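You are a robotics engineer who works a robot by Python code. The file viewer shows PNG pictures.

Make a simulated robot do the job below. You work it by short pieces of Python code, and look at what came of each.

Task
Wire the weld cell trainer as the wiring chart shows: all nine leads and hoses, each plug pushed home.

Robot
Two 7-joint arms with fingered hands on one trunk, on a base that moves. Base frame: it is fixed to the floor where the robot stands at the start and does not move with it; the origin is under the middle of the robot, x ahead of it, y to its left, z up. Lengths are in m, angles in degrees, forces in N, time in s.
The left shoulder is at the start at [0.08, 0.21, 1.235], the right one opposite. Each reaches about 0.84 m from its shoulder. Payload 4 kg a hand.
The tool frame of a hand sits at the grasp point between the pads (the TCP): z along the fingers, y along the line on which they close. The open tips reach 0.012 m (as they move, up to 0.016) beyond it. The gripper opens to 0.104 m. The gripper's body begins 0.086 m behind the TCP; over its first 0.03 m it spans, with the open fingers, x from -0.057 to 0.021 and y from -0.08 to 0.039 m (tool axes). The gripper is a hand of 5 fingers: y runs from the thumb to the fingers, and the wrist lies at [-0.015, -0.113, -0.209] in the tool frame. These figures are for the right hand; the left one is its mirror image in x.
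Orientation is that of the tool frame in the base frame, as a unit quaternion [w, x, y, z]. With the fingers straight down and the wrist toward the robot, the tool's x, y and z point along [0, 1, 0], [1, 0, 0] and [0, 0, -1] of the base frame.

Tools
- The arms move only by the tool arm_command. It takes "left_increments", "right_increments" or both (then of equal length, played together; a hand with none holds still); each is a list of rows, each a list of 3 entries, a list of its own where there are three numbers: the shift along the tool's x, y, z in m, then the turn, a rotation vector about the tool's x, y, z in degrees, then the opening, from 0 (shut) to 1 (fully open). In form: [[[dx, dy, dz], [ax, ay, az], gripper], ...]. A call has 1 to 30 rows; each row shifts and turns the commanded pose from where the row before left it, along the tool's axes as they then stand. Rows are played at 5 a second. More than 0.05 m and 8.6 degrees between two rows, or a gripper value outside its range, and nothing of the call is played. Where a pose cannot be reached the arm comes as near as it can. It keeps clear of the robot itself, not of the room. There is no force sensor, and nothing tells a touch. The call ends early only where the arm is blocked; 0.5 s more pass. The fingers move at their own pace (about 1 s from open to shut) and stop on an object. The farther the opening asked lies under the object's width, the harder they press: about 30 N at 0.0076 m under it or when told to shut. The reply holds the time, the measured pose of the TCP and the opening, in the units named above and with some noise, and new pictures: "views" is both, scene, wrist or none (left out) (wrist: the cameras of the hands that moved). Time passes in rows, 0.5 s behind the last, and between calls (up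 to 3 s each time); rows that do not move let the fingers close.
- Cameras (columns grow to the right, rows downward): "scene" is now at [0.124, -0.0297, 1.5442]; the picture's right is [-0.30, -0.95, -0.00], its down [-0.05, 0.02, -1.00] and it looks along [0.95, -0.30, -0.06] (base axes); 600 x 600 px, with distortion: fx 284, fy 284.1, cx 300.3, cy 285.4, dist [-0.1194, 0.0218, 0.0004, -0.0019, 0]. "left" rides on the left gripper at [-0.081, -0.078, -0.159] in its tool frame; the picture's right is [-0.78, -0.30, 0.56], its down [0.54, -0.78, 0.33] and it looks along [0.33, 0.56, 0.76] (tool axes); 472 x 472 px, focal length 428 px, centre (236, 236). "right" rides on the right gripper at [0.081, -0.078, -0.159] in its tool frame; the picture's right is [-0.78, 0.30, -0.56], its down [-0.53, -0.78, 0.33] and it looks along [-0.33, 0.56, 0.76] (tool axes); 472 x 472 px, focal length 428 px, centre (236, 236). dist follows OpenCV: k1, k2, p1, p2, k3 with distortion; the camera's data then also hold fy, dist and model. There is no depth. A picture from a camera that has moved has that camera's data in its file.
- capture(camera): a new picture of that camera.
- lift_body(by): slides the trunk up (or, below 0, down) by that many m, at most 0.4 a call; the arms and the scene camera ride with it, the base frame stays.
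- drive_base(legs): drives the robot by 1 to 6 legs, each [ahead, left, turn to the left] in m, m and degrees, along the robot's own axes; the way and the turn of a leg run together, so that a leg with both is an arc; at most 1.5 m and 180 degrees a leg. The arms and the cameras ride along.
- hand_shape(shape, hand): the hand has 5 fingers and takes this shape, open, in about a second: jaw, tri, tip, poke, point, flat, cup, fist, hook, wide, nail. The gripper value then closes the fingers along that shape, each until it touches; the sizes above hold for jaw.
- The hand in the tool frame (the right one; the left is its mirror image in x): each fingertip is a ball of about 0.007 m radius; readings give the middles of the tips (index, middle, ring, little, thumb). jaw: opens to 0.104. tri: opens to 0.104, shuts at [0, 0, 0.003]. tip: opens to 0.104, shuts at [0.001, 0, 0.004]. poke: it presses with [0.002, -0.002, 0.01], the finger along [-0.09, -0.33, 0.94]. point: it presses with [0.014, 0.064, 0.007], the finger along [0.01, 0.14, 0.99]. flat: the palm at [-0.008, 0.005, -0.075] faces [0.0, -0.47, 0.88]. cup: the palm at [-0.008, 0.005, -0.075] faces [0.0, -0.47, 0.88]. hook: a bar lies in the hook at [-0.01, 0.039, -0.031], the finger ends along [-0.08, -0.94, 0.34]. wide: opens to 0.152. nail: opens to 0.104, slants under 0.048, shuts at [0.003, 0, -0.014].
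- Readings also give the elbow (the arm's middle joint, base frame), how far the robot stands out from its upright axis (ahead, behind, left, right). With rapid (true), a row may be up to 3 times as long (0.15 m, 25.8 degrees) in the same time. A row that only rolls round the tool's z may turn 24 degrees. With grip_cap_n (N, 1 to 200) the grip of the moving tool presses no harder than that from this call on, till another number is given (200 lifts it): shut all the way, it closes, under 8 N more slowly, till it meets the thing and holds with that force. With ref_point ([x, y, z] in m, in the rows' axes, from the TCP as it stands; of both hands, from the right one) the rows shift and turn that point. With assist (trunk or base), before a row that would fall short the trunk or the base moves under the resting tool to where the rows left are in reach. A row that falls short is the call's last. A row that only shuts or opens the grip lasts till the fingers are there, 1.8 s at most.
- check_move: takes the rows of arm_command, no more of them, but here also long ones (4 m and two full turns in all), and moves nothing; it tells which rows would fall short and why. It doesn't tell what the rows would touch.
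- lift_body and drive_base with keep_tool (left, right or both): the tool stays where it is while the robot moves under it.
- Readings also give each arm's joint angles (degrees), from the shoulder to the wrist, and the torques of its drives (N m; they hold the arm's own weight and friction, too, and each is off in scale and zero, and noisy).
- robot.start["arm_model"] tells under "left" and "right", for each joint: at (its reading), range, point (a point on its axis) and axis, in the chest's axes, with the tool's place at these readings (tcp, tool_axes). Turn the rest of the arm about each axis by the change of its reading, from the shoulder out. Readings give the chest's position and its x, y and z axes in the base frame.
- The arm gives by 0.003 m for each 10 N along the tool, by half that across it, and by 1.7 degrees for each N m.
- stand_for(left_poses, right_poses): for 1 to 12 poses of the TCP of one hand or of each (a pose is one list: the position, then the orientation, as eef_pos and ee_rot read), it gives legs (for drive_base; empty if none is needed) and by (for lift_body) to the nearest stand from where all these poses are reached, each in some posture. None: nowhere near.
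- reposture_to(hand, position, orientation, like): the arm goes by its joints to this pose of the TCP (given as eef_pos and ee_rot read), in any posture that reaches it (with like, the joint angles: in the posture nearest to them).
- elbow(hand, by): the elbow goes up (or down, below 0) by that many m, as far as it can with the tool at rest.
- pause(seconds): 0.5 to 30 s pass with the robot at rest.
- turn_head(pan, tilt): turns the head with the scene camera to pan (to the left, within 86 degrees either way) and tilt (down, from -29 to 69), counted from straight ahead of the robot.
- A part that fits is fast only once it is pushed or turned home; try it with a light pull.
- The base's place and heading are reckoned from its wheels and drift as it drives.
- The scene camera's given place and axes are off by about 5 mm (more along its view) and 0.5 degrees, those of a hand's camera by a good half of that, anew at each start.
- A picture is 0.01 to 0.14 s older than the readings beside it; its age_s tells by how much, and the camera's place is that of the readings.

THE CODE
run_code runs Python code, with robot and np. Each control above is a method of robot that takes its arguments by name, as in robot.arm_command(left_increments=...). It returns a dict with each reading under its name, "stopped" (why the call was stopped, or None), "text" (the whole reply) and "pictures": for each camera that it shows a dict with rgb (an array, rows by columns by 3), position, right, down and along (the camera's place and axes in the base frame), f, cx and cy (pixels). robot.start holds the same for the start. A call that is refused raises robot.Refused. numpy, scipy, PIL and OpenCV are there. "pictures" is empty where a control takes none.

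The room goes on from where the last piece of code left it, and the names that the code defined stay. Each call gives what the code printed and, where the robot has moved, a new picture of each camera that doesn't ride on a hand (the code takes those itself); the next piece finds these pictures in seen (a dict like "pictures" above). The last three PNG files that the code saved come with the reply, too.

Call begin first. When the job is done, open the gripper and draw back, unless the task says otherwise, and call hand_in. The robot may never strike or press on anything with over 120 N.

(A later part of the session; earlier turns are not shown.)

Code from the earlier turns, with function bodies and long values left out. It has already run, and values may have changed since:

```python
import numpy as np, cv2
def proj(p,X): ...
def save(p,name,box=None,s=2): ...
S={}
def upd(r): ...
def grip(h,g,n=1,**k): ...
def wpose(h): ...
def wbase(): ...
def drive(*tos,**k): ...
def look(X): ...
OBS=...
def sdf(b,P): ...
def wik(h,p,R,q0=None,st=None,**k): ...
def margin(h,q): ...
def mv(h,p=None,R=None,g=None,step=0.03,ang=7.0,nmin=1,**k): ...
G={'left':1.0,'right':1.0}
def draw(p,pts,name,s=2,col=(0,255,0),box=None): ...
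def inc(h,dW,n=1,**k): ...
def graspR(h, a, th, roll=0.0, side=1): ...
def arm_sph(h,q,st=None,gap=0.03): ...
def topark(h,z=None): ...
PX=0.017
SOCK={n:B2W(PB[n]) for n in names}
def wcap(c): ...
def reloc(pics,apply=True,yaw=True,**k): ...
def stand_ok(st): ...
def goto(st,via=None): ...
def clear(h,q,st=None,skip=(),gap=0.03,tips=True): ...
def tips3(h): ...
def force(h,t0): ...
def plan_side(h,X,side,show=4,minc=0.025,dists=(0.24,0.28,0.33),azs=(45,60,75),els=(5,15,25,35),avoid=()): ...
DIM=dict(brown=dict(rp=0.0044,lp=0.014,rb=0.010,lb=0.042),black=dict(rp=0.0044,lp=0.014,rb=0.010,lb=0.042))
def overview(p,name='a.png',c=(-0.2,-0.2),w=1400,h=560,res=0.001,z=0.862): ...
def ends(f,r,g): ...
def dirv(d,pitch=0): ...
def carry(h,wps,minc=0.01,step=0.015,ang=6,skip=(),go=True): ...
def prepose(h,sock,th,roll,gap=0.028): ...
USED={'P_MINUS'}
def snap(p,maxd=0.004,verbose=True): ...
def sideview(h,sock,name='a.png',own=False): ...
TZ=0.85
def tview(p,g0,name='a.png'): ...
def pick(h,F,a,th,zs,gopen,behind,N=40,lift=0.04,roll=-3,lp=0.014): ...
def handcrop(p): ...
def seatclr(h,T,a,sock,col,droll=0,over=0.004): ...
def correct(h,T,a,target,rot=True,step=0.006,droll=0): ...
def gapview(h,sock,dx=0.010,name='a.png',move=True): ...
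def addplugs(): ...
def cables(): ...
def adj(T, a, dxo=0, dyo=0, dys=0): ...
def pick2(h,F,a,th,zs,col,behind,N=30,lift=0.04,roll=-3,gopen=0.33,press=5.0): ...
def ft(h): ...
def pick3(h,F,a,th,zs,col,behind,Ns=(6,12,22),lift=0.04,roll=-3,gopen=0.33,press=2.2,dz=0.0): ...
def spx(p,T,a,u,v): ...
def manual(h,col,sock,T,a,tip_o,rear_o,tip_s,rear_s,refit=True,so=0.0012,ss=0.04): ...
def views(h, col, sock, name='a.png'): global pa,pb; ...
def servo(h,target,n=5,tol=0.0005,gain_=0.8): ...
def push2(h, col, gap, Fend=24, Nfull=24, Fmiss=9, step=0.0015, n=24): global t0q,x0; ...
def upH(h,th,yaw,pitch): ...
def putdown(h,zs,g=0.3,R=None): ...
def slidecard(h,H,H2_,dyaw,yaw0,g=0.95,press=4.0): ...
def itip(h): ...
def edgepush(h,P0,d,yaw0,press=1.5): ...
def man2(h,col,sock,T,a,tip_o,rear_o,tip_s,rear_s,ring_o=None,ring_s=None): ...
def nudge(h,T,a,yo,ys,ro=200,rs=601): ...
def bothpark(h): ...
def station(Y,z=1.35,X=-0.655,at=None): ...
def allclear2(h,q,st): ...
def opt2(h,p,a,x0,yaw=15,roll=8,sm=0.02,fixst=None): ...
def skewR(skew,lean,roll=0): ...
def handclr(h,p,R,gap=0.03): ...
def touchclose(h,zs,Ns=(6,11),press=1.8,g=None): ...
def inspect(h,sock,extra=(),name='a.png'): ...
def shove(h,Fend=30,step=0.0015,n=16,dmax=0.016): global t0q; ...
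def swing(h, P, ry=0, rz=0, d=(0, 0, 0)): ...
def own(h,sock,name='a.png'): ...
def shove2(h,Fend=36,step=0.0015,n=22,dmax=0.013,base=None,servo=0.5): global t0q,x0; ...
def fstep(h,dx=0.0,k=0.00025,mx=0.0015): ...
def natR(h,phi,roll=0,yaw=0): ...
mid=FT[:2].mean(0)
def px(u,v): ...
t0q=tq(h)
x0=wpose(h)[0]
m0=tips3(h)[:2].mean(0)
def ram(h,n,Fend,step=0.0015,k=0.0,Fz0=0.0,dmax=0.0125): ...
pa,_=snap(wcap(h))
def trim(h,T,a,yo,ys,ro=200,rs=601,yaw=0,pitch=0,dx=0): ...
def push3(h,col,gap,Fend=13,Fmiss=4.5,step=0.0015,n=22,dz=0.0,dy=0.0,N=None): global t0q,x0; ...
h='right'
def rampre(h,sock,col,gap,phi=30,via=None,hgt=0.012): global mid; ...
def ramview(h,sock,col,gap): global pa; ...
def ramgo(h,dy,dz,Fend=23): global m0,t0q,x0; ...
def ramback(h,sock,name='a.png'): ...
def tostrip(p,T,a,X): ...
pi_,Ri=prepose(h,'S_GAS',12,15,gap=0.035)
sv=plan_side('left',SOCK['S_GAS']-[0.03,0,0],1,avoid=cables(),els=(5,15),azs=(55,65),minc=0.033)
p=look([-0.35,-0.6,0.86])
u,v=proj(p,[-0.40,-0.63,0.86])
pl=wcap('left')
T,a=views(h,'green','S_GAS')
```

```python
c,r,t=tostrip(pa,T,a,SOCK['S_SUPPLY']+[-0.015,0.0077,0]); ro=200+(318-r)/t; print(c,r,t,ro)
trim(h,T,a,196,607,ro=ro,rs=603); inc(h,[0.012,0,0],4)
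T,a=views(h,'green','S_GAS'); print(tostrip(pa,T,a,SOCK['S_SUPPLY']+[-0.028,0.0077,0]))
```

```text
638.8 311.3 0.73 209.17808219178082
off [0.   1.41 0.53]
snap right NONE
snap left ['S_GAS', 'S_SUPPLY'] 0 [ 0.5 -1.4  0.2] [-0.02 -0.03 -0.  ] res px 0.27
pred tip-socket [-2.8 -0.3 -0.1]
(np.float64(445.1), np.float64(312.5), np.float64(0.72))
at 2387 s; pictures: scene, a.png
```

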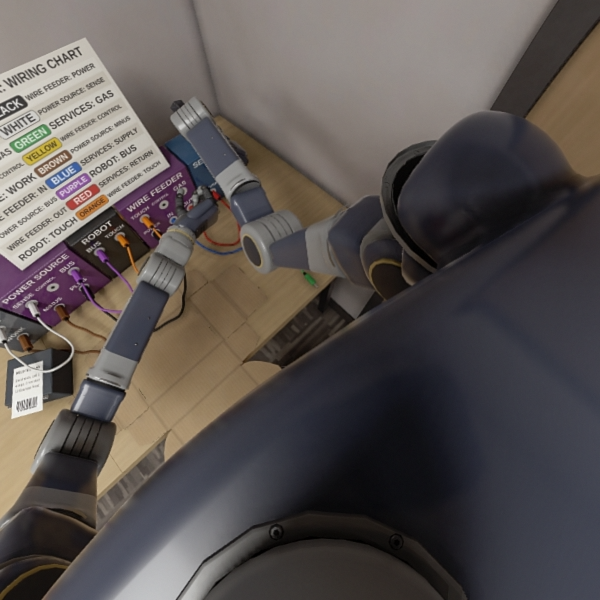

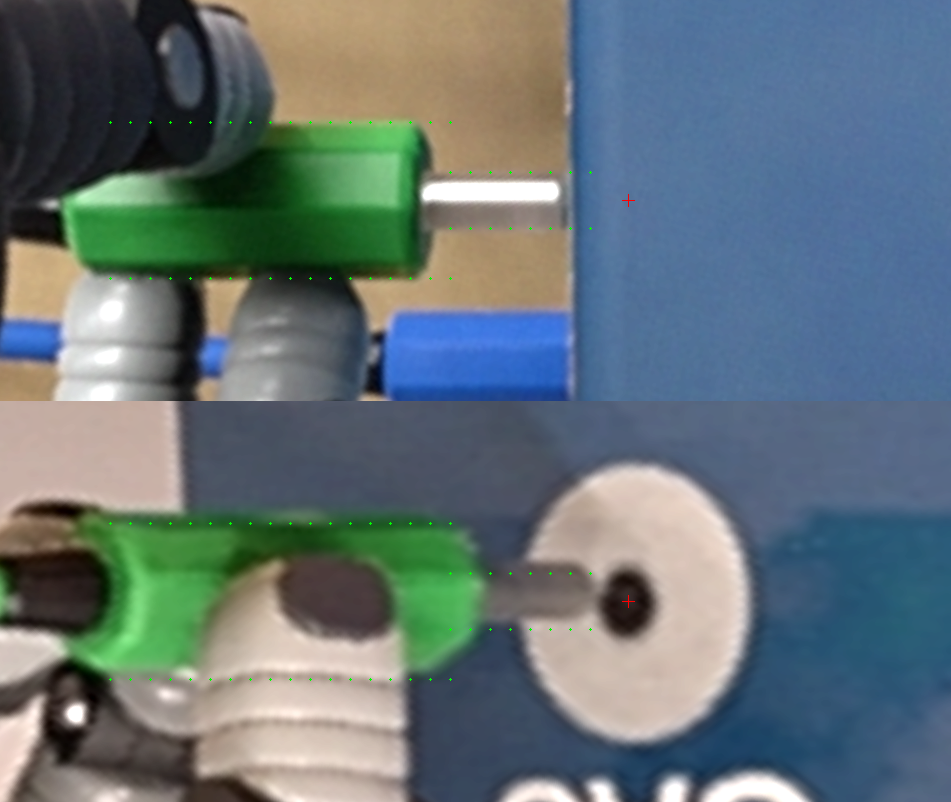

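```python
inc(h,[0.001,0.0003,0.0009])
ok=push3(h,'green',0.0032,Fend=14)
sideview(h,'S_GAS')
```

```text
-2:-1.0|1,-0,-0  -0:0.1|1,-0,-0  1:0.7|1,-0,-0  3:2.1|2,0,-0  4:3.4|2,-0,-1  6:5.8|3,-0,-0  7:5.2|3,1,-0  9:9.0|4,0,-0  10:9.7|5,0,-1  12:9.4|7,0,-1  13:10.1|8,0,-0  15:10.8|9,1,-1  16:13.1|10,0,-1  18:14.3|12,0,-1  19:16.2|9,0,-1  21:17.8|9,-0,-1  22:20.7|8,1,-4
[[8.4, 9.9, 2.2], [-8.8, 10.3, 2.1], [0.9, -12.1, 3.1]]
at 2397 s; pictures: scene, a.png
```

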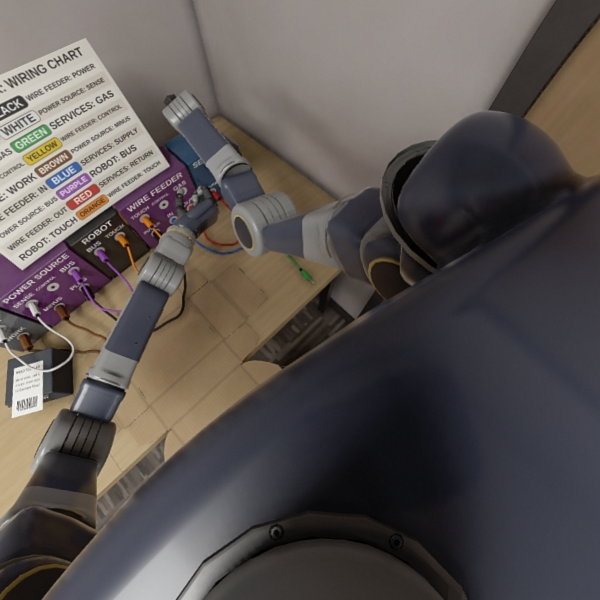

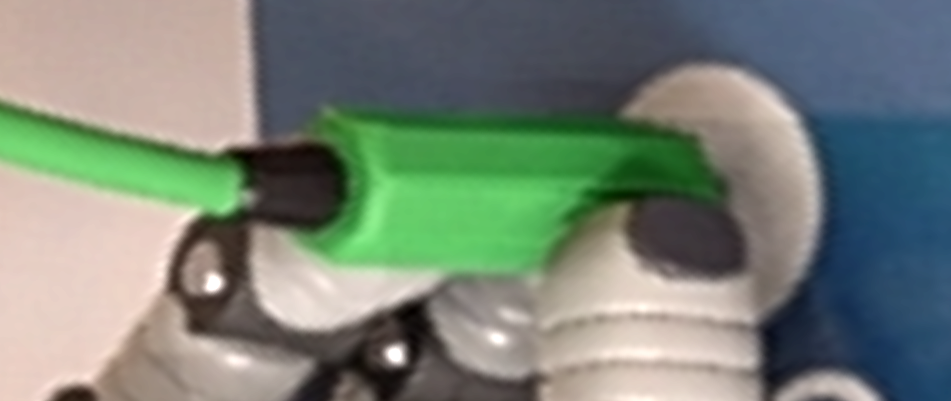

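```python
G[h]=0.26; grip(h,0.26); R=wpose(h)[1]; inc(h,[-0.01,0,0.002],2); inc(h,-R[:,2]*0.03+[-0.012,0,0],4); inc(h,[-0.02,0,0.012],2)
inspect(h,'S_GAS',extra=('left',),name='b.png')
inc('left',[-0.05,0.05,0.05],3); topark('left')
rampre(h,'S_GAS','green',0.005,via=[(np.array([-0.09,-0.625,1.03]),wpose(h)[1])])
```

```text
snap right NONE
path left err 0.0002 clear (0.049, 'other', 12) margin 25 q [ 41.  36. -40. 105.  14. -90.  18.]
left [10.1, 29.9, 0.2, 105.7, -0.1, -92.3, -0.2] [-0.1152 -0.047   1.1096]
path right err 0.0002 clear (0.041, 'trainer', 3) margin 14 q [ 15.  13.   5.  84.  31. -36. -35.]
end err [-1.8  0.1  0.1] 0.1 width 0.0304 [14.4, 12.7, 4.9, 84.8, 31.1, -36.3, -35.0]
snap right ['F_GAS'] 0 [ 0.4 -0.3  0.9] [0.01 0.02 0.01] res px 0.02
tips [-0.0482 -0.0003  0.0129]
at 2416 s; pictures: scene, b.png, a.png
```

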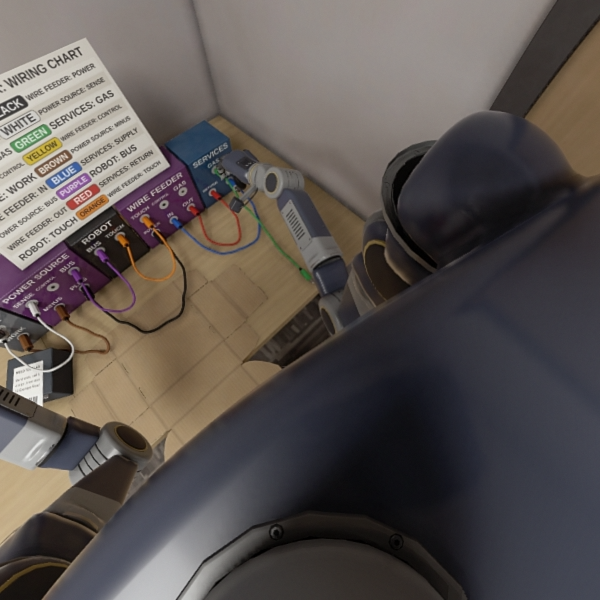

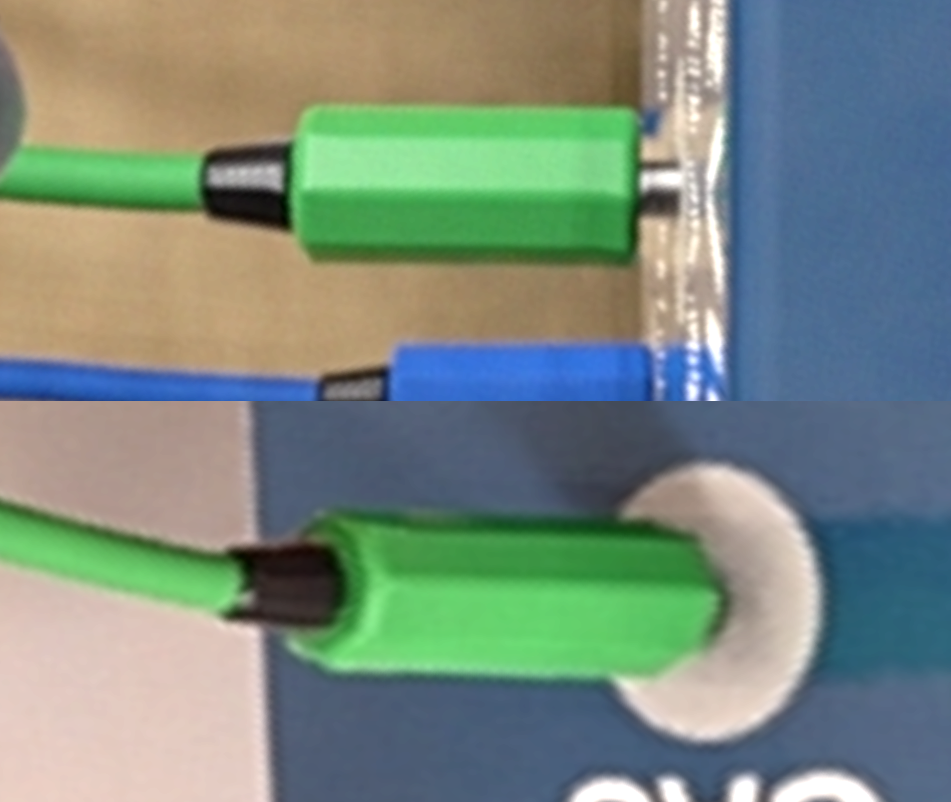

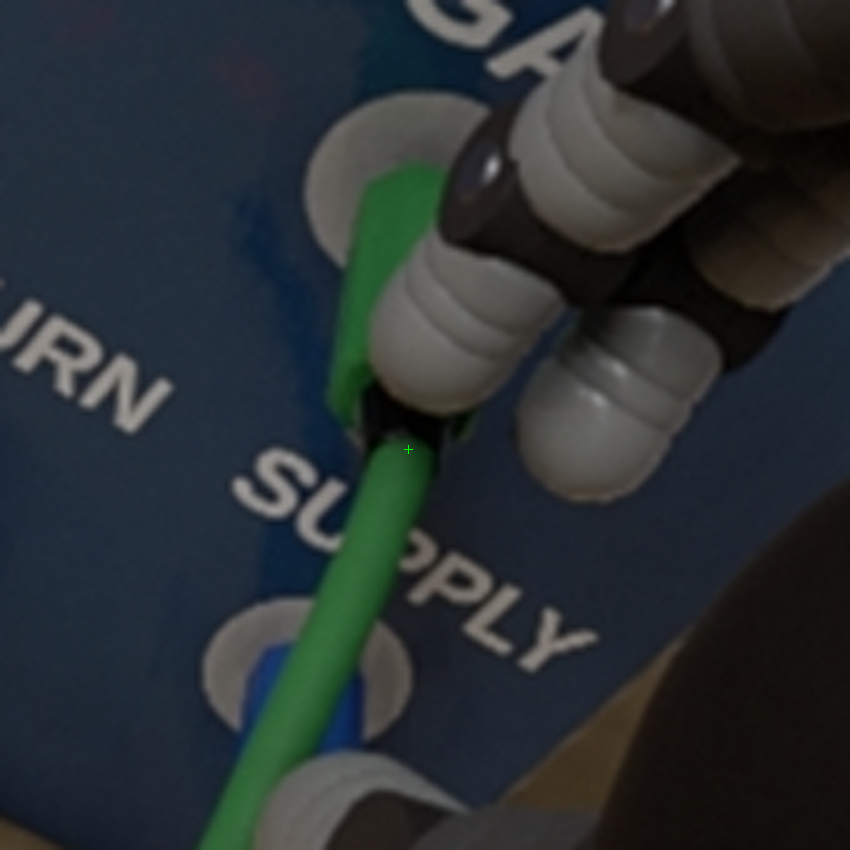

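```python
ramgo(h,0.0022,-0.008); ramview(h,'S_GAS','green',0.0)
ramback(h,'S_GAS','b.png')
```

```text
[ 0.6  0.4 -0.8] [-0.0304 -0.6224  0.973 ]
[ 1.5 -0.  -0. ] d [ 0.4 -0.2  0.3] tips [-0.1 -0.7  0.6] F [ 3. -1. -1.] [8, 22, 3] [-10, 22, 4]
[1.5 0.  0. ] d [ 3.3 -1.3  2.2] tips [-1.4 -1.   1. ] F [-1.  0.  0.] [9, 18, 3] [-9, 17, 3]
[ 1.5 -0.  -0. ] d [ 4.6 -0.9  1.3] tips [-1.2  0.  -1.5] F [ 0.  1. -1.] [9, 16, 4] [-8, 16, 3]
[ 1.5 -0.   0. ] d [ 5.5 -0.3  2.9] tips [-1.   0.  -0.7] F [ 2.  0. -1.] [9, 15, 4] [-9, 14, 4]
[ 1.5 -0.   0. ] d [ 6.  -1.4  1.9] tips [-1.4 -0.7 -1.6] F [ 5.  0. -2.] [10, 14, 3] [-9, 14, 4]
[ 1.5 -0.   0. ] d [ 7.5 -1.3  2.2] tips [-0.6 -0.6 -1.3] F [ 5.  0. -2.] [10, 14, 3] [-9, 13, 3]
[ 1.5 -0.   0. ] d [ 8.7 -1.5  3.6] tips [-0.1 -1.4 -0.6] F [ 8. -1. -3.] [8, 12, 3] [-9, 13, 3]
[1.5 0.  0. ] d [ 9.9 -1.2  2.6] tips [ 0.4 -1.  -1.6] F [ 9.  0. -3.] [8, 12, 3] [-9, 12, 2]
[ 1.5 -0.   0. ] d [10.2  1.   3.9] tips [-0.7  1.1  0.5] F [10. -1. -3.] [8, 11, 1] [-9, 11, 2]
[1.5 0.  0. ] d [10.9  0.9  4.1] tips [-0.1  0.8  0.2] F [11. -1. -4.] [7, 10, 2] [-9, 11, 2]
[1.5 0.  0. ] d [12.  -0.1  3.8] tips [-0.1 -0.3 -1. ] F [11. -0. -3.] [8, 9, 2] [-9, 10, 2]
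[1.5 0.  0. ] d [12.6 -0.5  3.5] tips [-1.1 -0.1 -0.2] F [15. -1. -5.] [9, 8, 0] [-9, 8, 1]
[1.5 0.  0. ] d [13.1 -0.6  3.7] tips [-0.9 -0.7 -1.4] F [14. -1. -4.] [8, 7, 1] [-9, 8, 2]
[1.5 0.  0. ] d [14.8  0.5  4. ] tips [ 0.4  0.6 -1.2] F [16. -1. -5.] [8, 6, 2] [-9, 8, 1]
[1.5 0.  0. ] d [16.2 -1.   4.4] tips [ 0.  -1.3 -0.8] F [15. -1. -5.] [8, 5, 0] [-9, 6, 1]
[1.5 0.  0. ] d [17.6  0.4  5. ] tips [ 0.6  0.4 -1.1] F [16. -1. -5.] [8, 4, 1] [-9, 5, 1]
[1.5 0.  0. ] d [18.2  0.5  5.9] tips [-0.  -0.8 -0.5] F [19. -1. -8.] [6, 2, 1] [-10, 4, 0]
[1.5 0.  0. ] d [20.   0.8  6.6] tips [ 1.4  0.1 -0.8] F [20. -2. -8.] [6, 2, 1] [-9, 3, 1]
[1.5 0.  0. ] d [20.5  0.9  6.7] tips [ 0.4  0.7 -0.3] F [22. -1. -8.] [8, 1, 1] [-9, 2, 0]
[1.5 0.  0. ] d [21.   1.1  6.5] tips [ 0.5  0.3 -0.7] F [22. -2. -7.] [7, 0, 1] [-9, 2, 0]
snap right NONE
tips [-0.046   0.0019  0.0029]
path right err 0.0001 clear (0.043, 'trainer', 3) margin 23 q [ -3.  46.  17.  65. -32. -92.  79.]
end err [-0.3  0.8  1.3] 0.1 width 0.0311 [-3.0, 45.8, 16.7, 66.0, -31.6, -92.7, 78.8]
at 2440 s; pictures: scene, a.png, b.png
```

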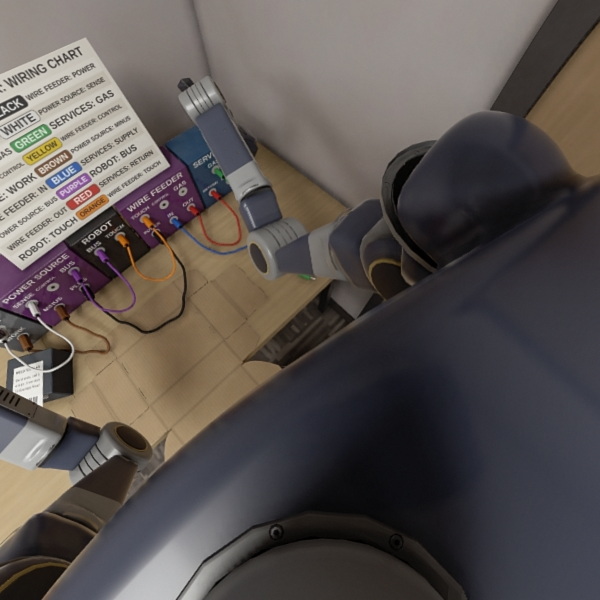

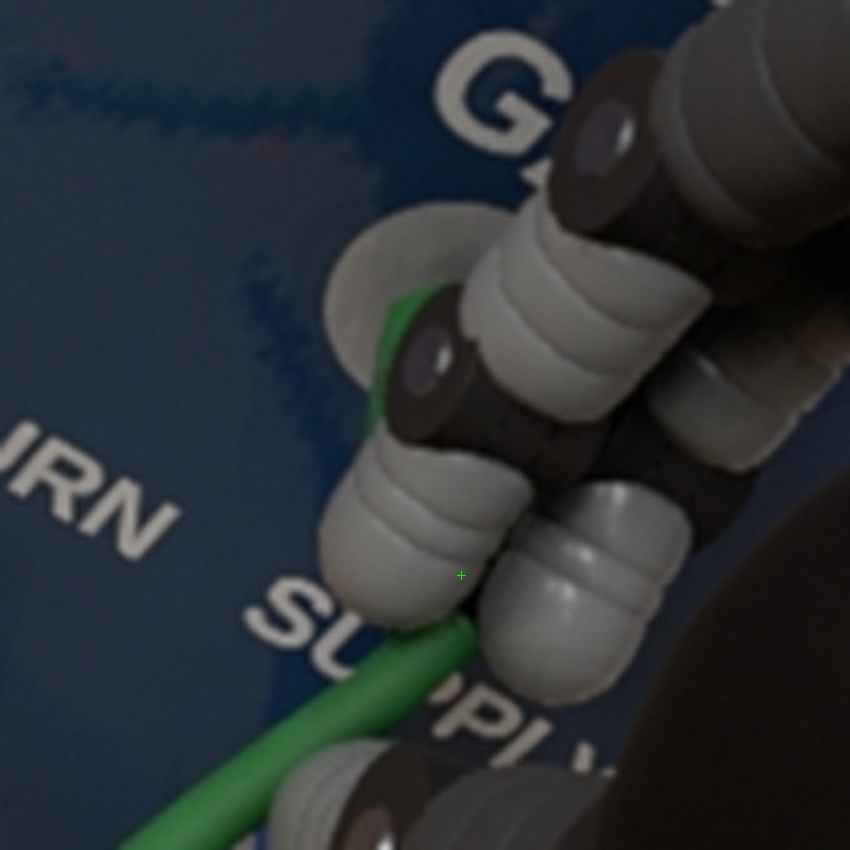

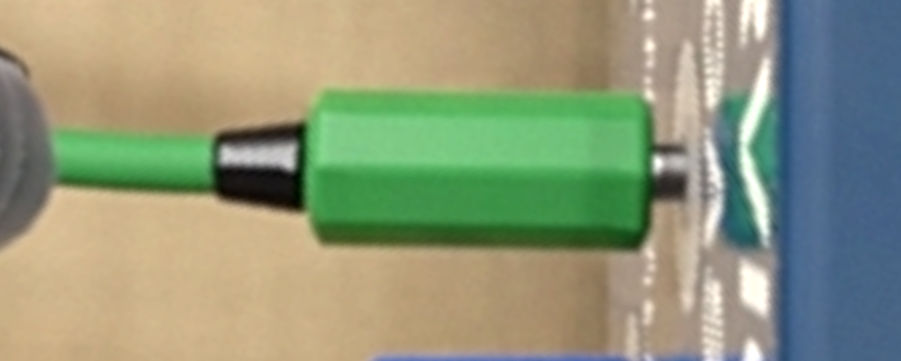

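```python
def rampre2(h,sock,col,gap,phi=5,g=0.45,roll=0,via=None,hgt=0.012):
    global mid
    G[h]=g; grip(h,g,grip_cap_n=200); upd(robot.pause(seconds=0.5)); FT=np.array(S[h+'_fingertips']); mid=FT[:2].mean(0); mid[0]=0; print(mid)
    R=natR(h,phi,roll); D=DIM[col]; tgt=np.array([PX-gap-D['lb']-0.0115,SOCK[sock][1],SOCK[sock][2]+hgt]); p=tgt-R@mid
    q,e=wik(h,p+[0.012,0,-0.008],R,[15,20,0,80,20,-50,-20]); P,r=arm_sph(h,q,None,g*0.104); print('end clr',round(e,4),{k:round(float((sdf(OBS[k],P)-r)[3:].min()),3) for k in('chart','trainer')})
    carry(h,(via or [])+[(p+[-0.02,0,0.06],R),(p+[0,0,0.012],R)],skip=('table','card','pl_'+sock),step=0.02); mv(h,p,R,step=0.006)
    ramview2(h,sock,col,gap)
def ramview2(h,sock,col,gap):
    global pa
    pa,_=snap(wcap(h)); D=DIM[col]; m=tips3(h)[:2].mean(0); print('tips',m-SOCK[sock]); u,v=proj(pa,m); bx=(int(u)-100,int(v)-70,int(u)+70,int(v)+100); ramview2.bx=bx
    draw(pa,[SOCK[sock]-[gap+D['lb']+0.009,0,0]]+list(tips3(h)[:2]),'a.png',s=5,box=bx)
rampre2(h,'S_GAS','green',0.0037,via=[(np.array([-0.10,-0.625,1.04]),wpose(h)[1])])
```

```text
[0.     0.0303 0.0042]
end clr 0.0 {'chart': 0.098, 'trainer': 0.017}
path right err 0.0001 clear (0.036, 'trainer', 6) margin 14 q [ 11.  28.   7.  81.  10. -69. -19.]
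end err [-0.8  0.2 -0.2] 0.5 width 0.0455 [10.4, 27.9, 7.1, 81.4, 9.7, -68.7, -18.4]
snap right ['F_GAS'] 0 [ 0.5 -0.1  0.5] [0.01 0.01 0.01] res px 0.01
tips [-0.049  -0.0007  0.0114]
at 2448 s; pictures: scene, a.png
```

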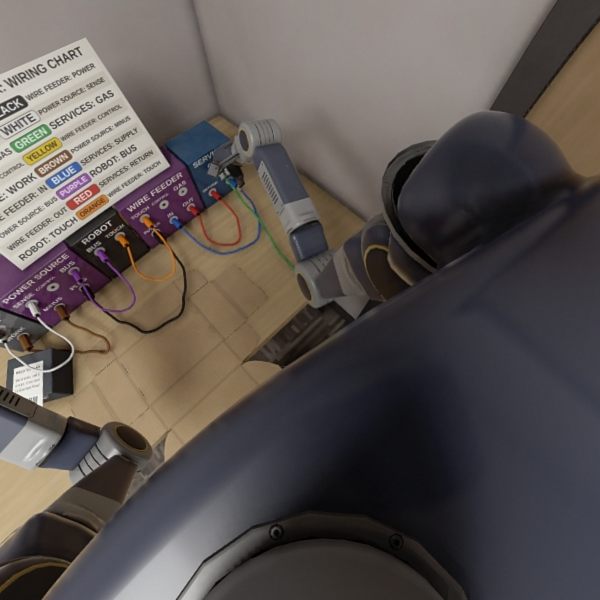

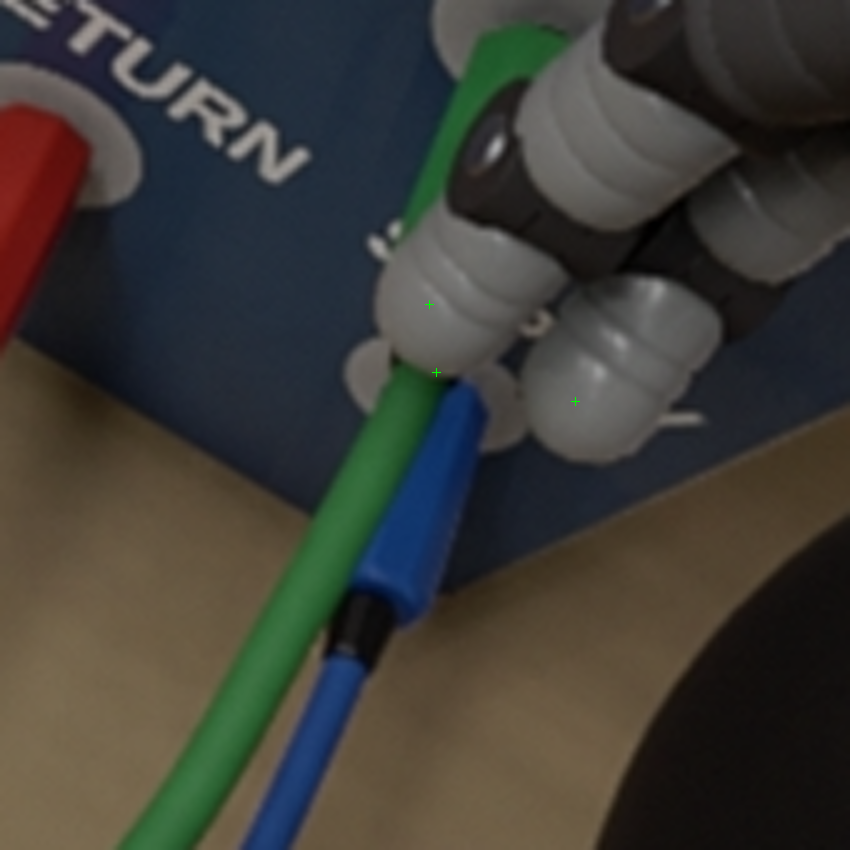

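```python
def ram(h,n,Fend,step=0.0015,dmax=0.0125):
    f0=np.array(ft(h))
    for i in range(n):
        inc(h,[step,0,0]); F=force(h,t0q); d=wpose(h)[0]-x0; m=tips3(h)[:2].mean(0)-m0; f=np.array(ft(h))
        print(f'd {(d*1e3).round(1)} tips {(m*1e3).round(1)} F {F.round(0)} {f[0].round(0)} {f[1].round(0)}')
        if F[0]>Fend or m[0]>dmax or abs(m[2])>0.005 or (f0[:2,1]-f[:2,1]).mean()>6: break
ramgo(h,0.0023,-0.0075); ramview2(h,'S_GAS','green',0.0)
```

```text
[ 1.7 -0.1 -1. ] [-0.0332 -0.6223  0.9727]
d [ 2.4  0.3 -1.3] tips [ 1.3  0.4 -0.3] F [ 2.  1. -2.] [ 9. 30.  4.] [-9. 29.  3.]
d [ 3.  -1.3 -3.2] tips [ 1.6 -1.  -2.7] F [ 3.  1. -2.] [ 9. 29.  4.] [-9. 29.  4.]
d [ 3.5 -1.2 -3.1] tips [ 2.3 -0.4 -2.3] F [ 6.  1. -4.] [ 9. 29.  4.] [-8. 29.  3.]
d [ 3.6 -1.2 -3.3] tips [ 2.4 -0.4 -2.6] F [ 7.  0. -4.] [ 9. 29.  4.] [-8. 29.  3.]
d [ 3.7  0.3 -1. ] tips [ 2.3  0.5 -0.6] F [11.  1. -6.] [ 9. 29.  4.] [-10.  29.   4.]
d [ 3.8  0.2 -0.7] tips [ 2.   0.2 -0.7] F [14.  1. -5.] [ 9. 28.  4.] [-10.  29.   4.]
d [ 3.8  0.5 -0.9] tips [ 2.6  0.1 -0.5] F [17.  1. -5.] [ 8. 29.  4.] [-9. 29.  4.]
d [ 3.9  0.5 -0.8] tips [ 2.6  0.7 -0.7] F [19.  0. -5.] [ 9. 29.  4.] [-9. 29.  4.]
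d [ 4.   0.5 -0.7] tips [ 2.5  1.1 -0.9] F [22.  0. -6.] [ 9. 29.  4.] [-8. 29.  4.]
d [3.8 0.9 0.1] tips [ 2.3  1.5 -0. ] F [25.  0. -8.] [ 9. 29.  4.] [-8. 29.  4.]
snap right ['F_GAS'] 0 [ 0.6 -0.8  0.6] [0.   0.02 0.01] res px 0.02
tips [-0.0454  0.004   0.0062]
at 2457 s; pictures: scene, a.png
```

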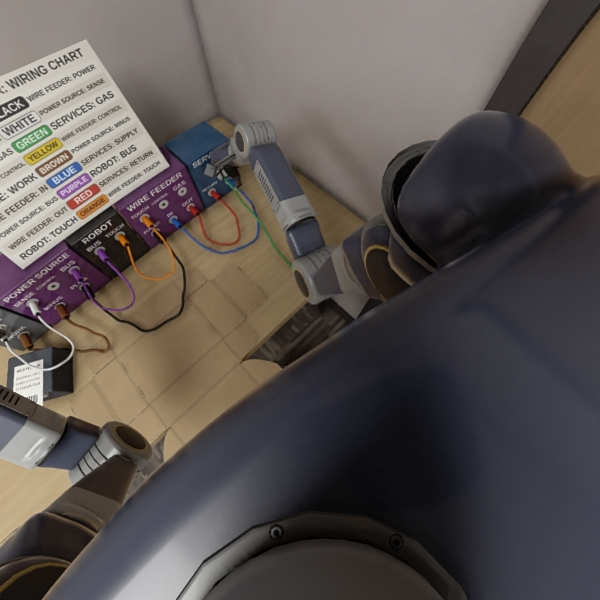

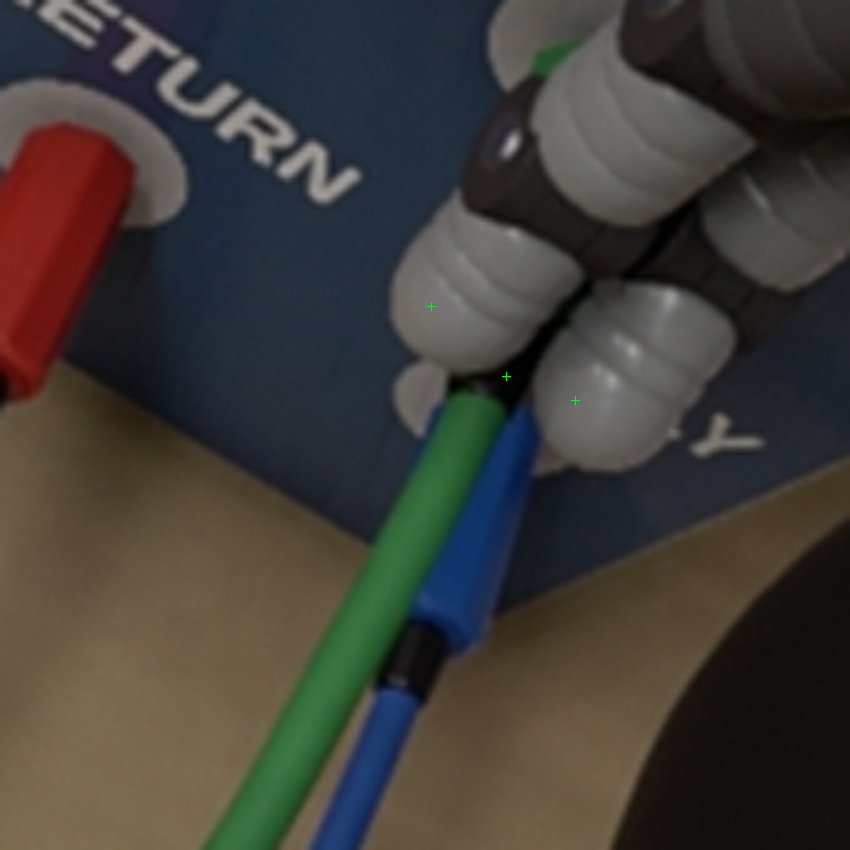

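```python
inc(h,[-0.012,0,0],3); print(force(h,t0q).round(1),(tips3(h)[:2].mean(0)-SOCK['S_GAS']).round(4))
inc(h,[0,-0.0007,0.0022],1); print(force(h,t0q).round(1),(tips3(h)[:2].mean(0)-SOCK['S_GAS']).round(4))
ram(h,14,22); ramview2(h,'S_GAS','green',0.0)
```

```text
[15.3  0.8 -5.3] [-0.0428  0.0022  0.0064]
[ 7.7  0.5 -2.5] [-0.0448  0.0027  0.0064]
d [ 3.7 -0.7 -0.6] tips [ 4.3 -0.2 -0.5] F [ 6.  1. -2.] [ 9. 31.  4.] [-8. 31.  4.]
d [ 4.8 -1.9 -0.6] tips [ 4.7 -2.7 -0.3] F [ 6.  0. -3.] [ 8. 30.  4.] [-10.  30.   4.]
d [ 5.5 -1.   0.4] tips [ 4.3 -0.8  0.4] F [ 8.  0. -2.] [ 9. 29.  4.] [-9. 29.  4.]
d [ 5.9 -0.7  0.2] tips [ 4.7 -0.9  0.8] F [ 9.  0. -2.] [ 9. 29.  4.] [-9. 29.  3.]
d [6.9 0.3 0.4] tips [5.9 0.4 0.5] F [13.  0. -4.] [ 9. 29.  4.] [-9. 29.  4.]
d [ 6.6 -0.9 -1.1] tips [ 5.6 -0.8 -1.1] F [15. -0. -3.] [ 9. 29.  4.] [-9. 29.  4.]
d [ 7.  -0.9 -0.6] tips [ 6.4 -0.5 -0.6] F [15.  0. -3.] [ 9. 30.  4.] [-9. 29.  4.]
d [ 8.2 -0.5  0. ] tips [ 7.6 -0.2 -0. ] F [18. -0. -5.] [ 9. 30.  4.] [-9. 29.  4.]
d [ 8.6 -0.7  0.2] tips [ 7.  -0.4  0.2] F [22. -1. -5.] [ 9. 29.  4.] [-9. 28.  4.]
d [ 8.5 -0.5  0.4] tips [ 6.9 -0.2  0.4] F [23. -1. -5.] [ 9. 29.  4.] [-9. 28.  4.]
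snap right ['F_GAS'] 0 [ 0.9 -0.   0.8] [0.02 0.02 0.01] res px 0.02
tips [-0.0408  0.0023  0.0066]
at 2466 s; pictures: scene, a.png
```

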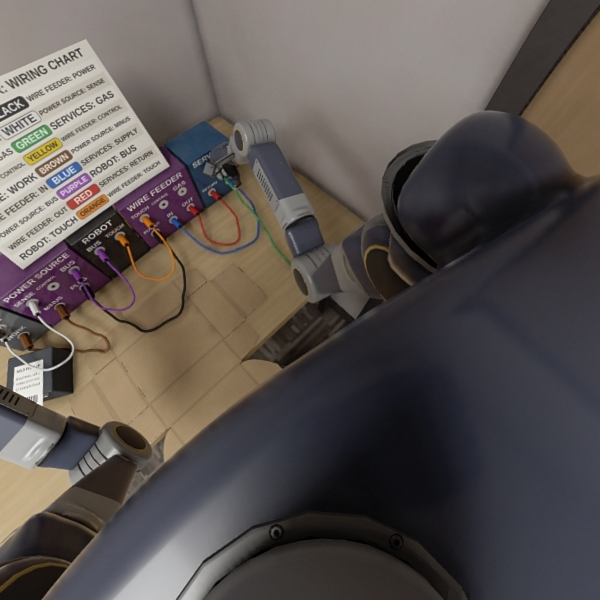

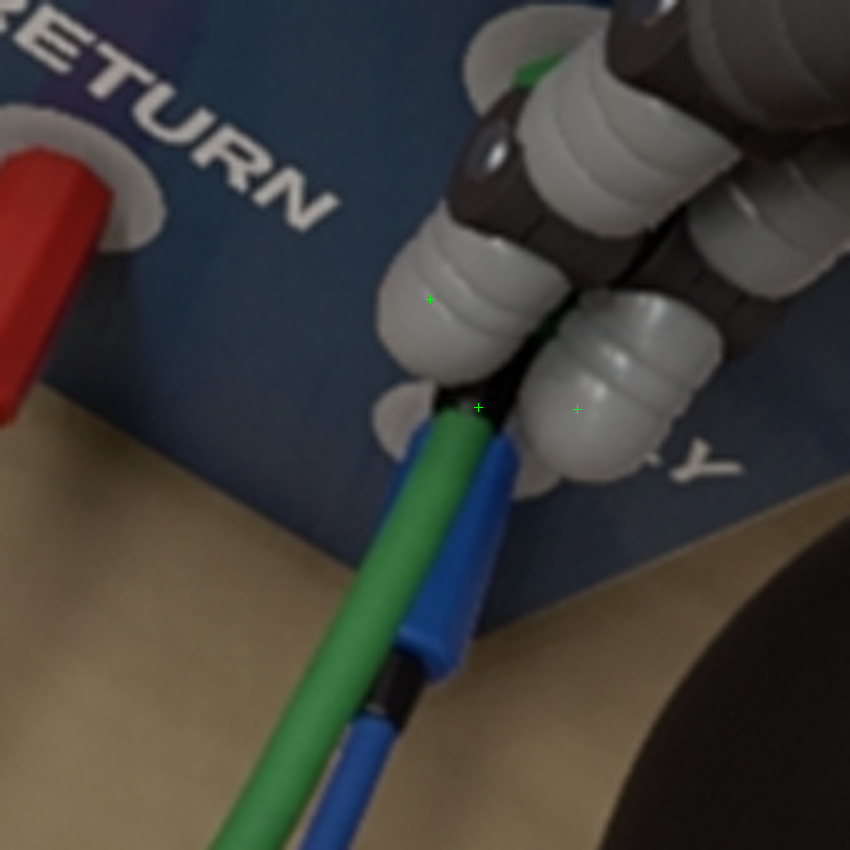

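```python
ramback(h,'S_GAS','b.png')
```

```text
path right err 0.0 clear (0.043, 'trainer', 3) margin 24 q [ -4.  46.  20.  65. -33. -91.  78.]
end err [ 0.1  0.  -0.5] 0.2 width 0.0459 [-4.2, 46.4, 19.5, 65.4, -33.3, -91.9, 77.8]
at 2475 s; pictures: scene, b.png
```

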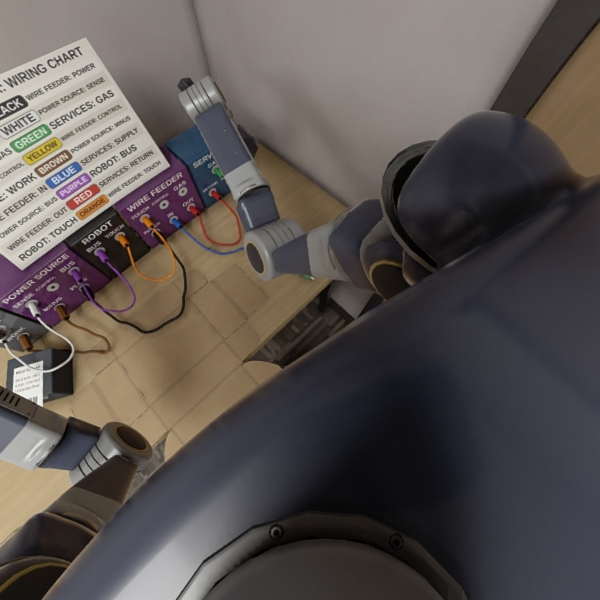

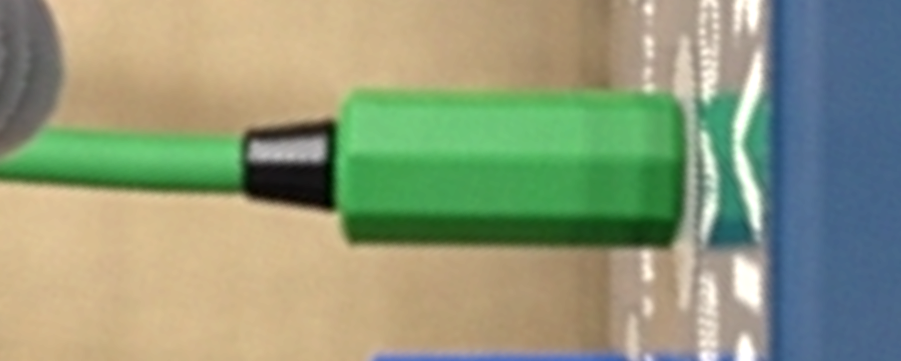

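```python
USED.add('S_GAS'); addplugs(); G[h]=0.33; grip(h,0.33,grip_cap_n=10)
inc(h,[-0.05,0.02,0.05],3); topark(h)
drive([-0.78,-0.30,0]); p=look([0,-0.35,0.93]); reloc([p]); p=look([-0.3,-0.6,0.86]); overview(p,c=(-0.25,-0.55),w=900,h=600,res=0.0007)
g=np.array([-0.365,-0.61,0.862]); out=[]
for X in (-0.70,-0.78,-0.86):
  for Y in (-0.3,-0.4,-0.5):
    for hd in (0,15,30):
        st=(X,Y,hd,1.35); R=graspR('right',dirv(178),9,-3)
        if stand_ok(st)<0.03: continue
        q,e=wik('right',g,R,[25,10,15,90,45,-90,-100],st,it=80)
        if e>1e-3: continue
        out.append((round(margin('right',q)),st,q.round(0),clear('right',q,st,skip=('table',)),round(stand_ok(st),3)))
out.sort(key=lambda t:-min(t[0],30)-400*min(t[3][0],0.06))
for o in out[:8]: print(o)
```

```text
path right err 0.0 clear (0.094, 'pl_S_GAS', 0) margin 12 q [  3.  30.   9. 105.  -3. -92.  -3.]
base [-0.7799 -0.3021  0.234 ]
reloc n 11 d [ 0.6  1.6 -0. ] yaw 0.07 rms px 0.08
(25, (-0.86, -0.5, 0, 1.35), array([  3.,  35.,  -1.,  44.,  41., -90., -92.]), (0.084, 'rwall', 24), 0.03)
(20, (-0.78, -0.5, 0, 1.35), array([  5.,  18.,  -2.,  68.,  41., -95., -88.]), (0.084, 'rwall', 24), 0.03)
(19, (-0.86, -0.4, 0, 1.35), array([  14.,   39.,    3.,   38.,   35.,  -96., -103.]), (0.085, 'rwall', 24), 0.13)
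(18, (-0.7, -0.5, 0, 1.35), array([  8.,   3.,  -4.,  85.,  40., -97., -88.]), (0.084, 'rwall', 24), 0.03)
(18, (-0.86, -0.5, 15, 1.35), array([ 18.,  25.,   8.,  60.,  36., -97., -94.]), (0.084, 'rwall', 24), 0.03)
(17, (-0.86, -0.3, 0, 1.35), array([  25.,   51.,    5.,   19.,   28.,  -96., -116.]), (0.086, 'rwall', 24), 0.23)
(14, (-0.7, -0.5, 15, 1.35), array([  19.,   -6.,    7.,   93.,   39., -101.,  -93.]), (0.084, 'rwall', 24), 0.03)
(14, (-0.78, -0.5, 15, 1.35), array([  18.,    9.,    7.,   79.,   38., -101.,  -92.]), (0.084, 'rwall', 24), 0.03)
at 2484 s; pictures: scene, a.png
```

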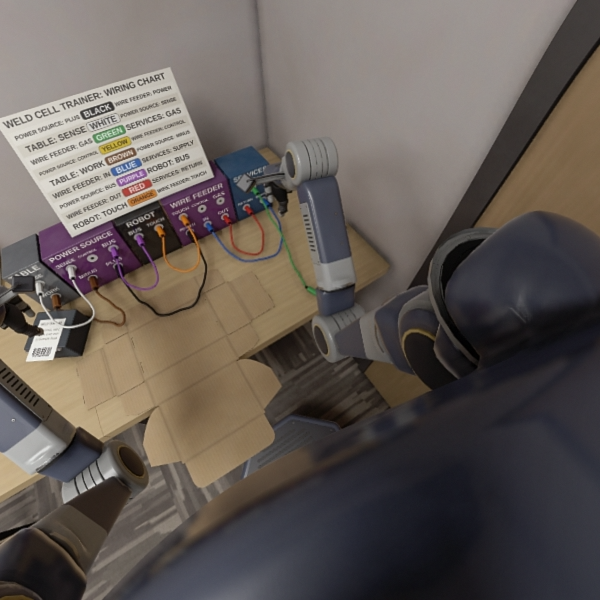

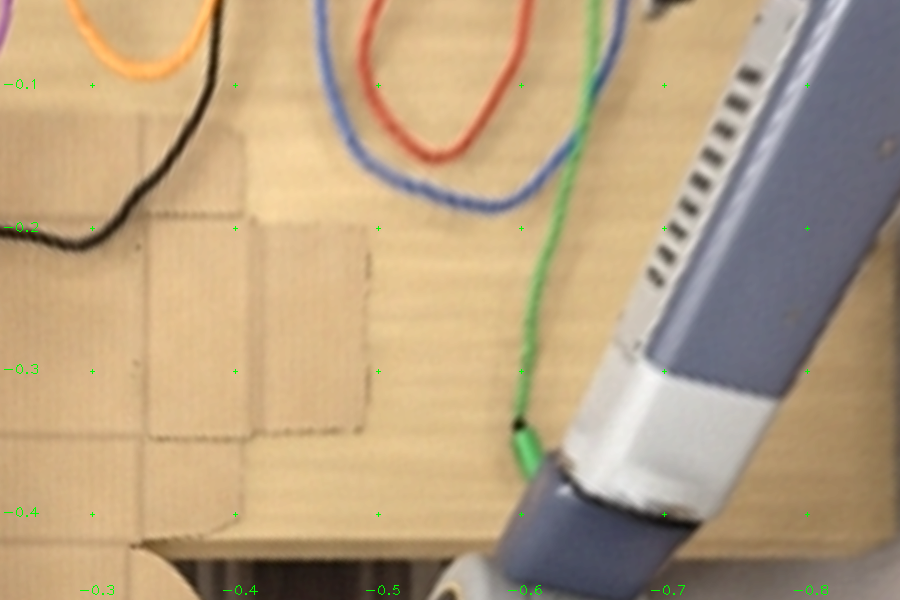

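```python
g=np.array([-0.357,-0.604,0.862])
for st in [(-0.80,-0.44,0,1.35),(-0.84,-0.44,0,1.35),(-0.80,-0.44,0,1.42),(-0.76,-0.44,0,1.42),(-0.80,-0.48,0,1.42)]:
  for th in (9,5):
    R=graspR('right',dirv(197),th,-3); q,e=wik('right',g,R,[15,25,5,60,40,-95,-110],st,it=80)
    q2,e2=wik('right',g+[0.035,0.012,0.07],R,q,st,it=80)
    print(st,th,round(e,4),q.round(0),round(margin('right',q)),round(e2,4),round(margin('right',q2)),clear('right',q,st,skip=('table',)),round(stand_ok(st),3))
```

```text
(-0.8, -0.44, 0, 1.35) 9 0.0 [   8.   33.   -2.   48.   35. -104. -109.] 11 0.0 4 (0.11, 'rwall', 24) 0.09
(-0.8, -0.44, 0, 1.35) 5 0.0 [   9.   30.   -2.   53.   36. -103. -111.] 12 0.0 5 (0.106, 'rwall', 24) 0.09
(-0.84, -0.44, 0, 1.35) 9 0.0002 [   7.   43.   -2.   32.   35.  -99. -112.] 16 0.0 10 (0.11, 'rwall', 24) 0.09
(-0.84, -0.44, 0, 1.35) 5 0.0001 [   8.   39.   -2.   38.   36.  -99. -113.] 16 0.0 10 (0.106, 'rwall', 24) 0.09
(-0.8, -0.44, 0, 1.42) 9 0.0 [   8.   37.   -2.   27.   34.  -91. -118.] 24 0.0 16 (0.11, 'rwall', 24) 0.09
(-0.8, -0.44, 0, 1.42) 5 0.0001 [   9.   33.   -2.   34.   35.  -91. -120.] 24 0.0 16 (0.106, 'rwall', 24) 0.09
(-0.76, -0.44, 0, 1.42) 9 0.0001 [   9.   27.   -3.   43.   34.  -96. -116.] 19 0.0 11 (0.11, 'rwall', 24) 0.09
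(-0.76, -0.44, 0, 1.42) 5 0.0 [  10.   24.   -2.   48.   34.  -95. -118.] 20 0.0 12 (0.106, 'rwall', 24) 0.09
(-0.8, -0.48, 0, 1.42) 9 0.0 [   3.   36.   -3.   29.   37.  -89. -114.] 26 0.0 18 (0.11, 'rwall', 24) 0.05
(-0.8, -0.48, 0, 1.42) 5 0.0001 [   4.   32.   -3.   36.   37.  -88. -115.] 27 0.0 19 (0.106, 'rwall', 24) 0.05
at 2484 s; pictures: none, as the robot has not moved
```

```python
goto([-0.79,-0.44,0,1.42])
g0=np.array([-0.357,-0.604,TZ+0.0072]); R=graspR(h,dirv(197),9)
carry(h,[(np.array([-0.30,-0.60,1.02]),graspR(h,dirv(140),9)),(g0-dirv(197)*0.04+[0,0,0.07],R)],skip=('table',),step=0.03,ang=7)
pX=wcap(h); tview(pX,g0)
```

```text
base [-0.7925 -0.4391  0.065 ]
reloc n 10 d [0.  2.7 0. ] yaw 0.14 rms px 0.08
base [-0.7927 -0.4396 -0.0702] 0.09
path right err 0.0 clear (0.091, 'rwall', 24) margin 16 q [   7.   39.   -7.   39.   36.  -99. -108.]
end err [-0.8 -0.7  0.2] 0.3 width 0.0312 [7.4, 38.6, -6.9, 40.5, 36.5, -99.5, -107.4]
at 2493 s; pictures: scene, a.png
```

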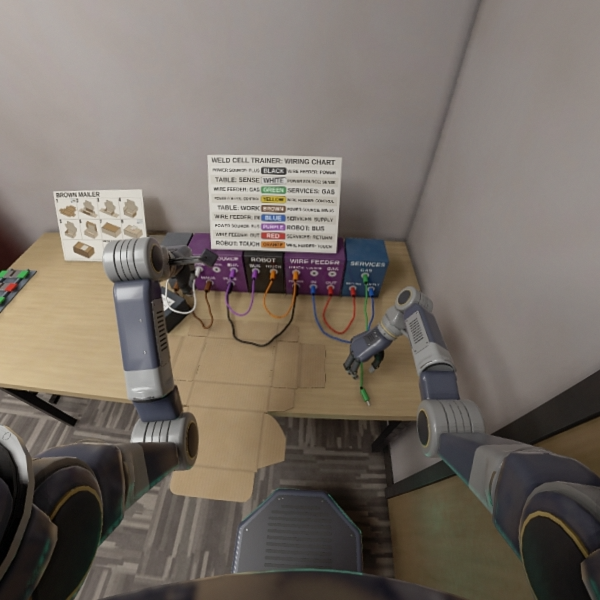

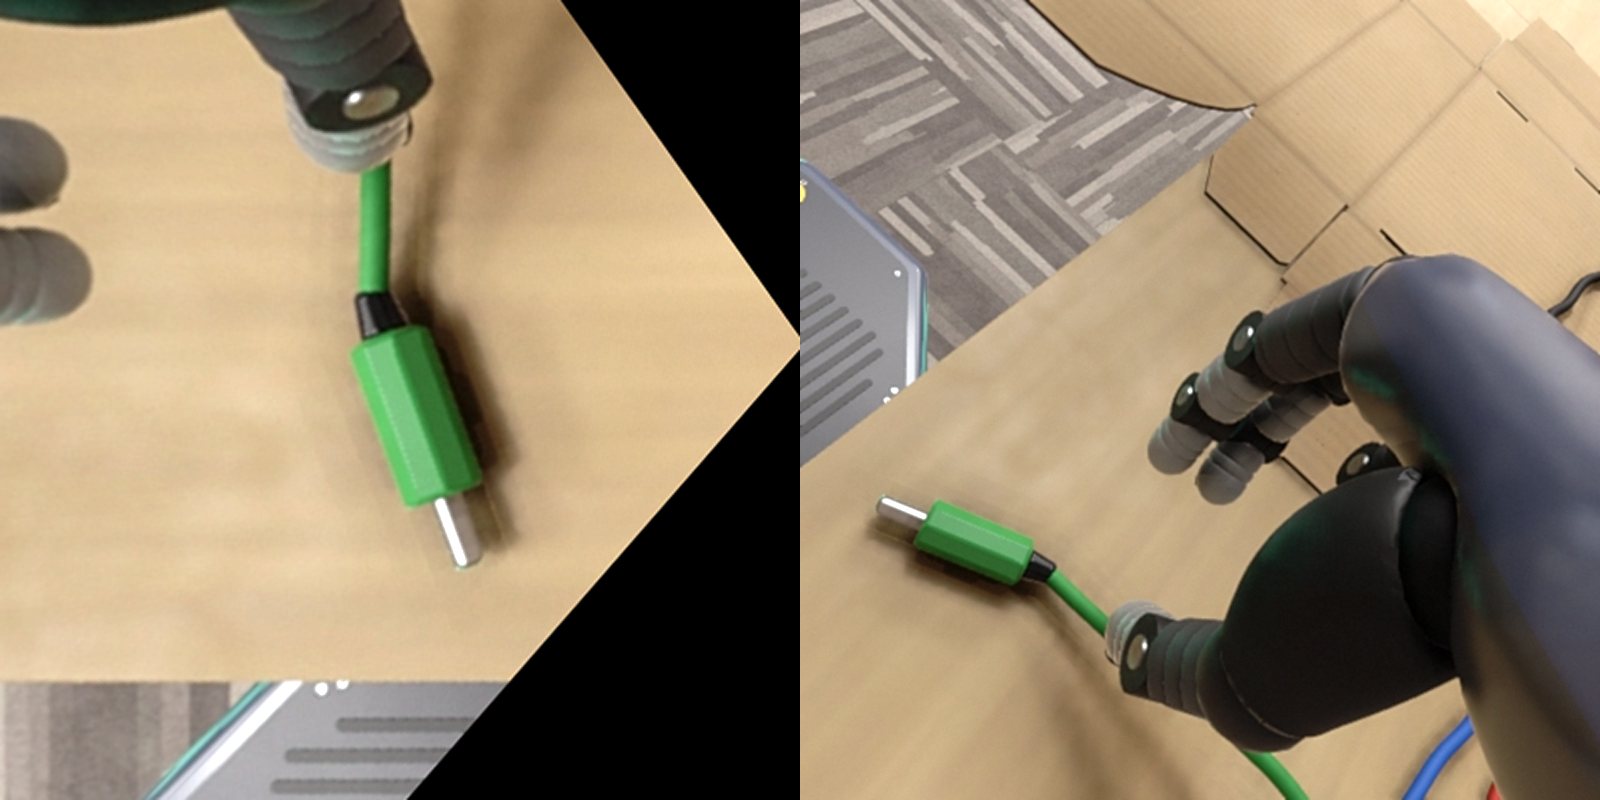

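```python
F_,a_=ends((443,497),(387,336),g0)
pick3(h,F_,a_,9,TZ,'green',0.0205,Ns=(6,10),press=2.2,roll=-3,lift=0.03)
```

```text
front [-0.3765 -0.6127  0.8572] len 0.0341 dir -160.8
path right err 0.0 clear (0.111, 'rwall', 24) margin 16 q [  11.   34.   -7.   41.   37.  -99. -114.]
0.8616|0.1 0.8607|-0.2 0.8587|-0.4 0.8582|-1.2 0.8585|-4.6 tips [0.8609 0.8585 0.859 ]
6 0.0121 [[9.1, 11.3, 3.6], [-7.9, 12.1, 2.6], [-0.3, -15.0, 3.1]] [0.8612 0.8596 0.859 ] [-0.2 -0.  -2.8]
10 0.0104 [[9.2, 10.1, 3.4], [-8.8, 10.7, 4.7], [-0.3, -14.1, 3.6]] [0.8621 0.858  0.8592] [ 0.4 -0.4 -3.5]
lifted 0.0102 [[9.2, 10.1, 3.4], [-8.7, 12.6, 4.2], [-0.3, -14.1, 3.6]]
at 2504 s; pictures: scene, a.png
```

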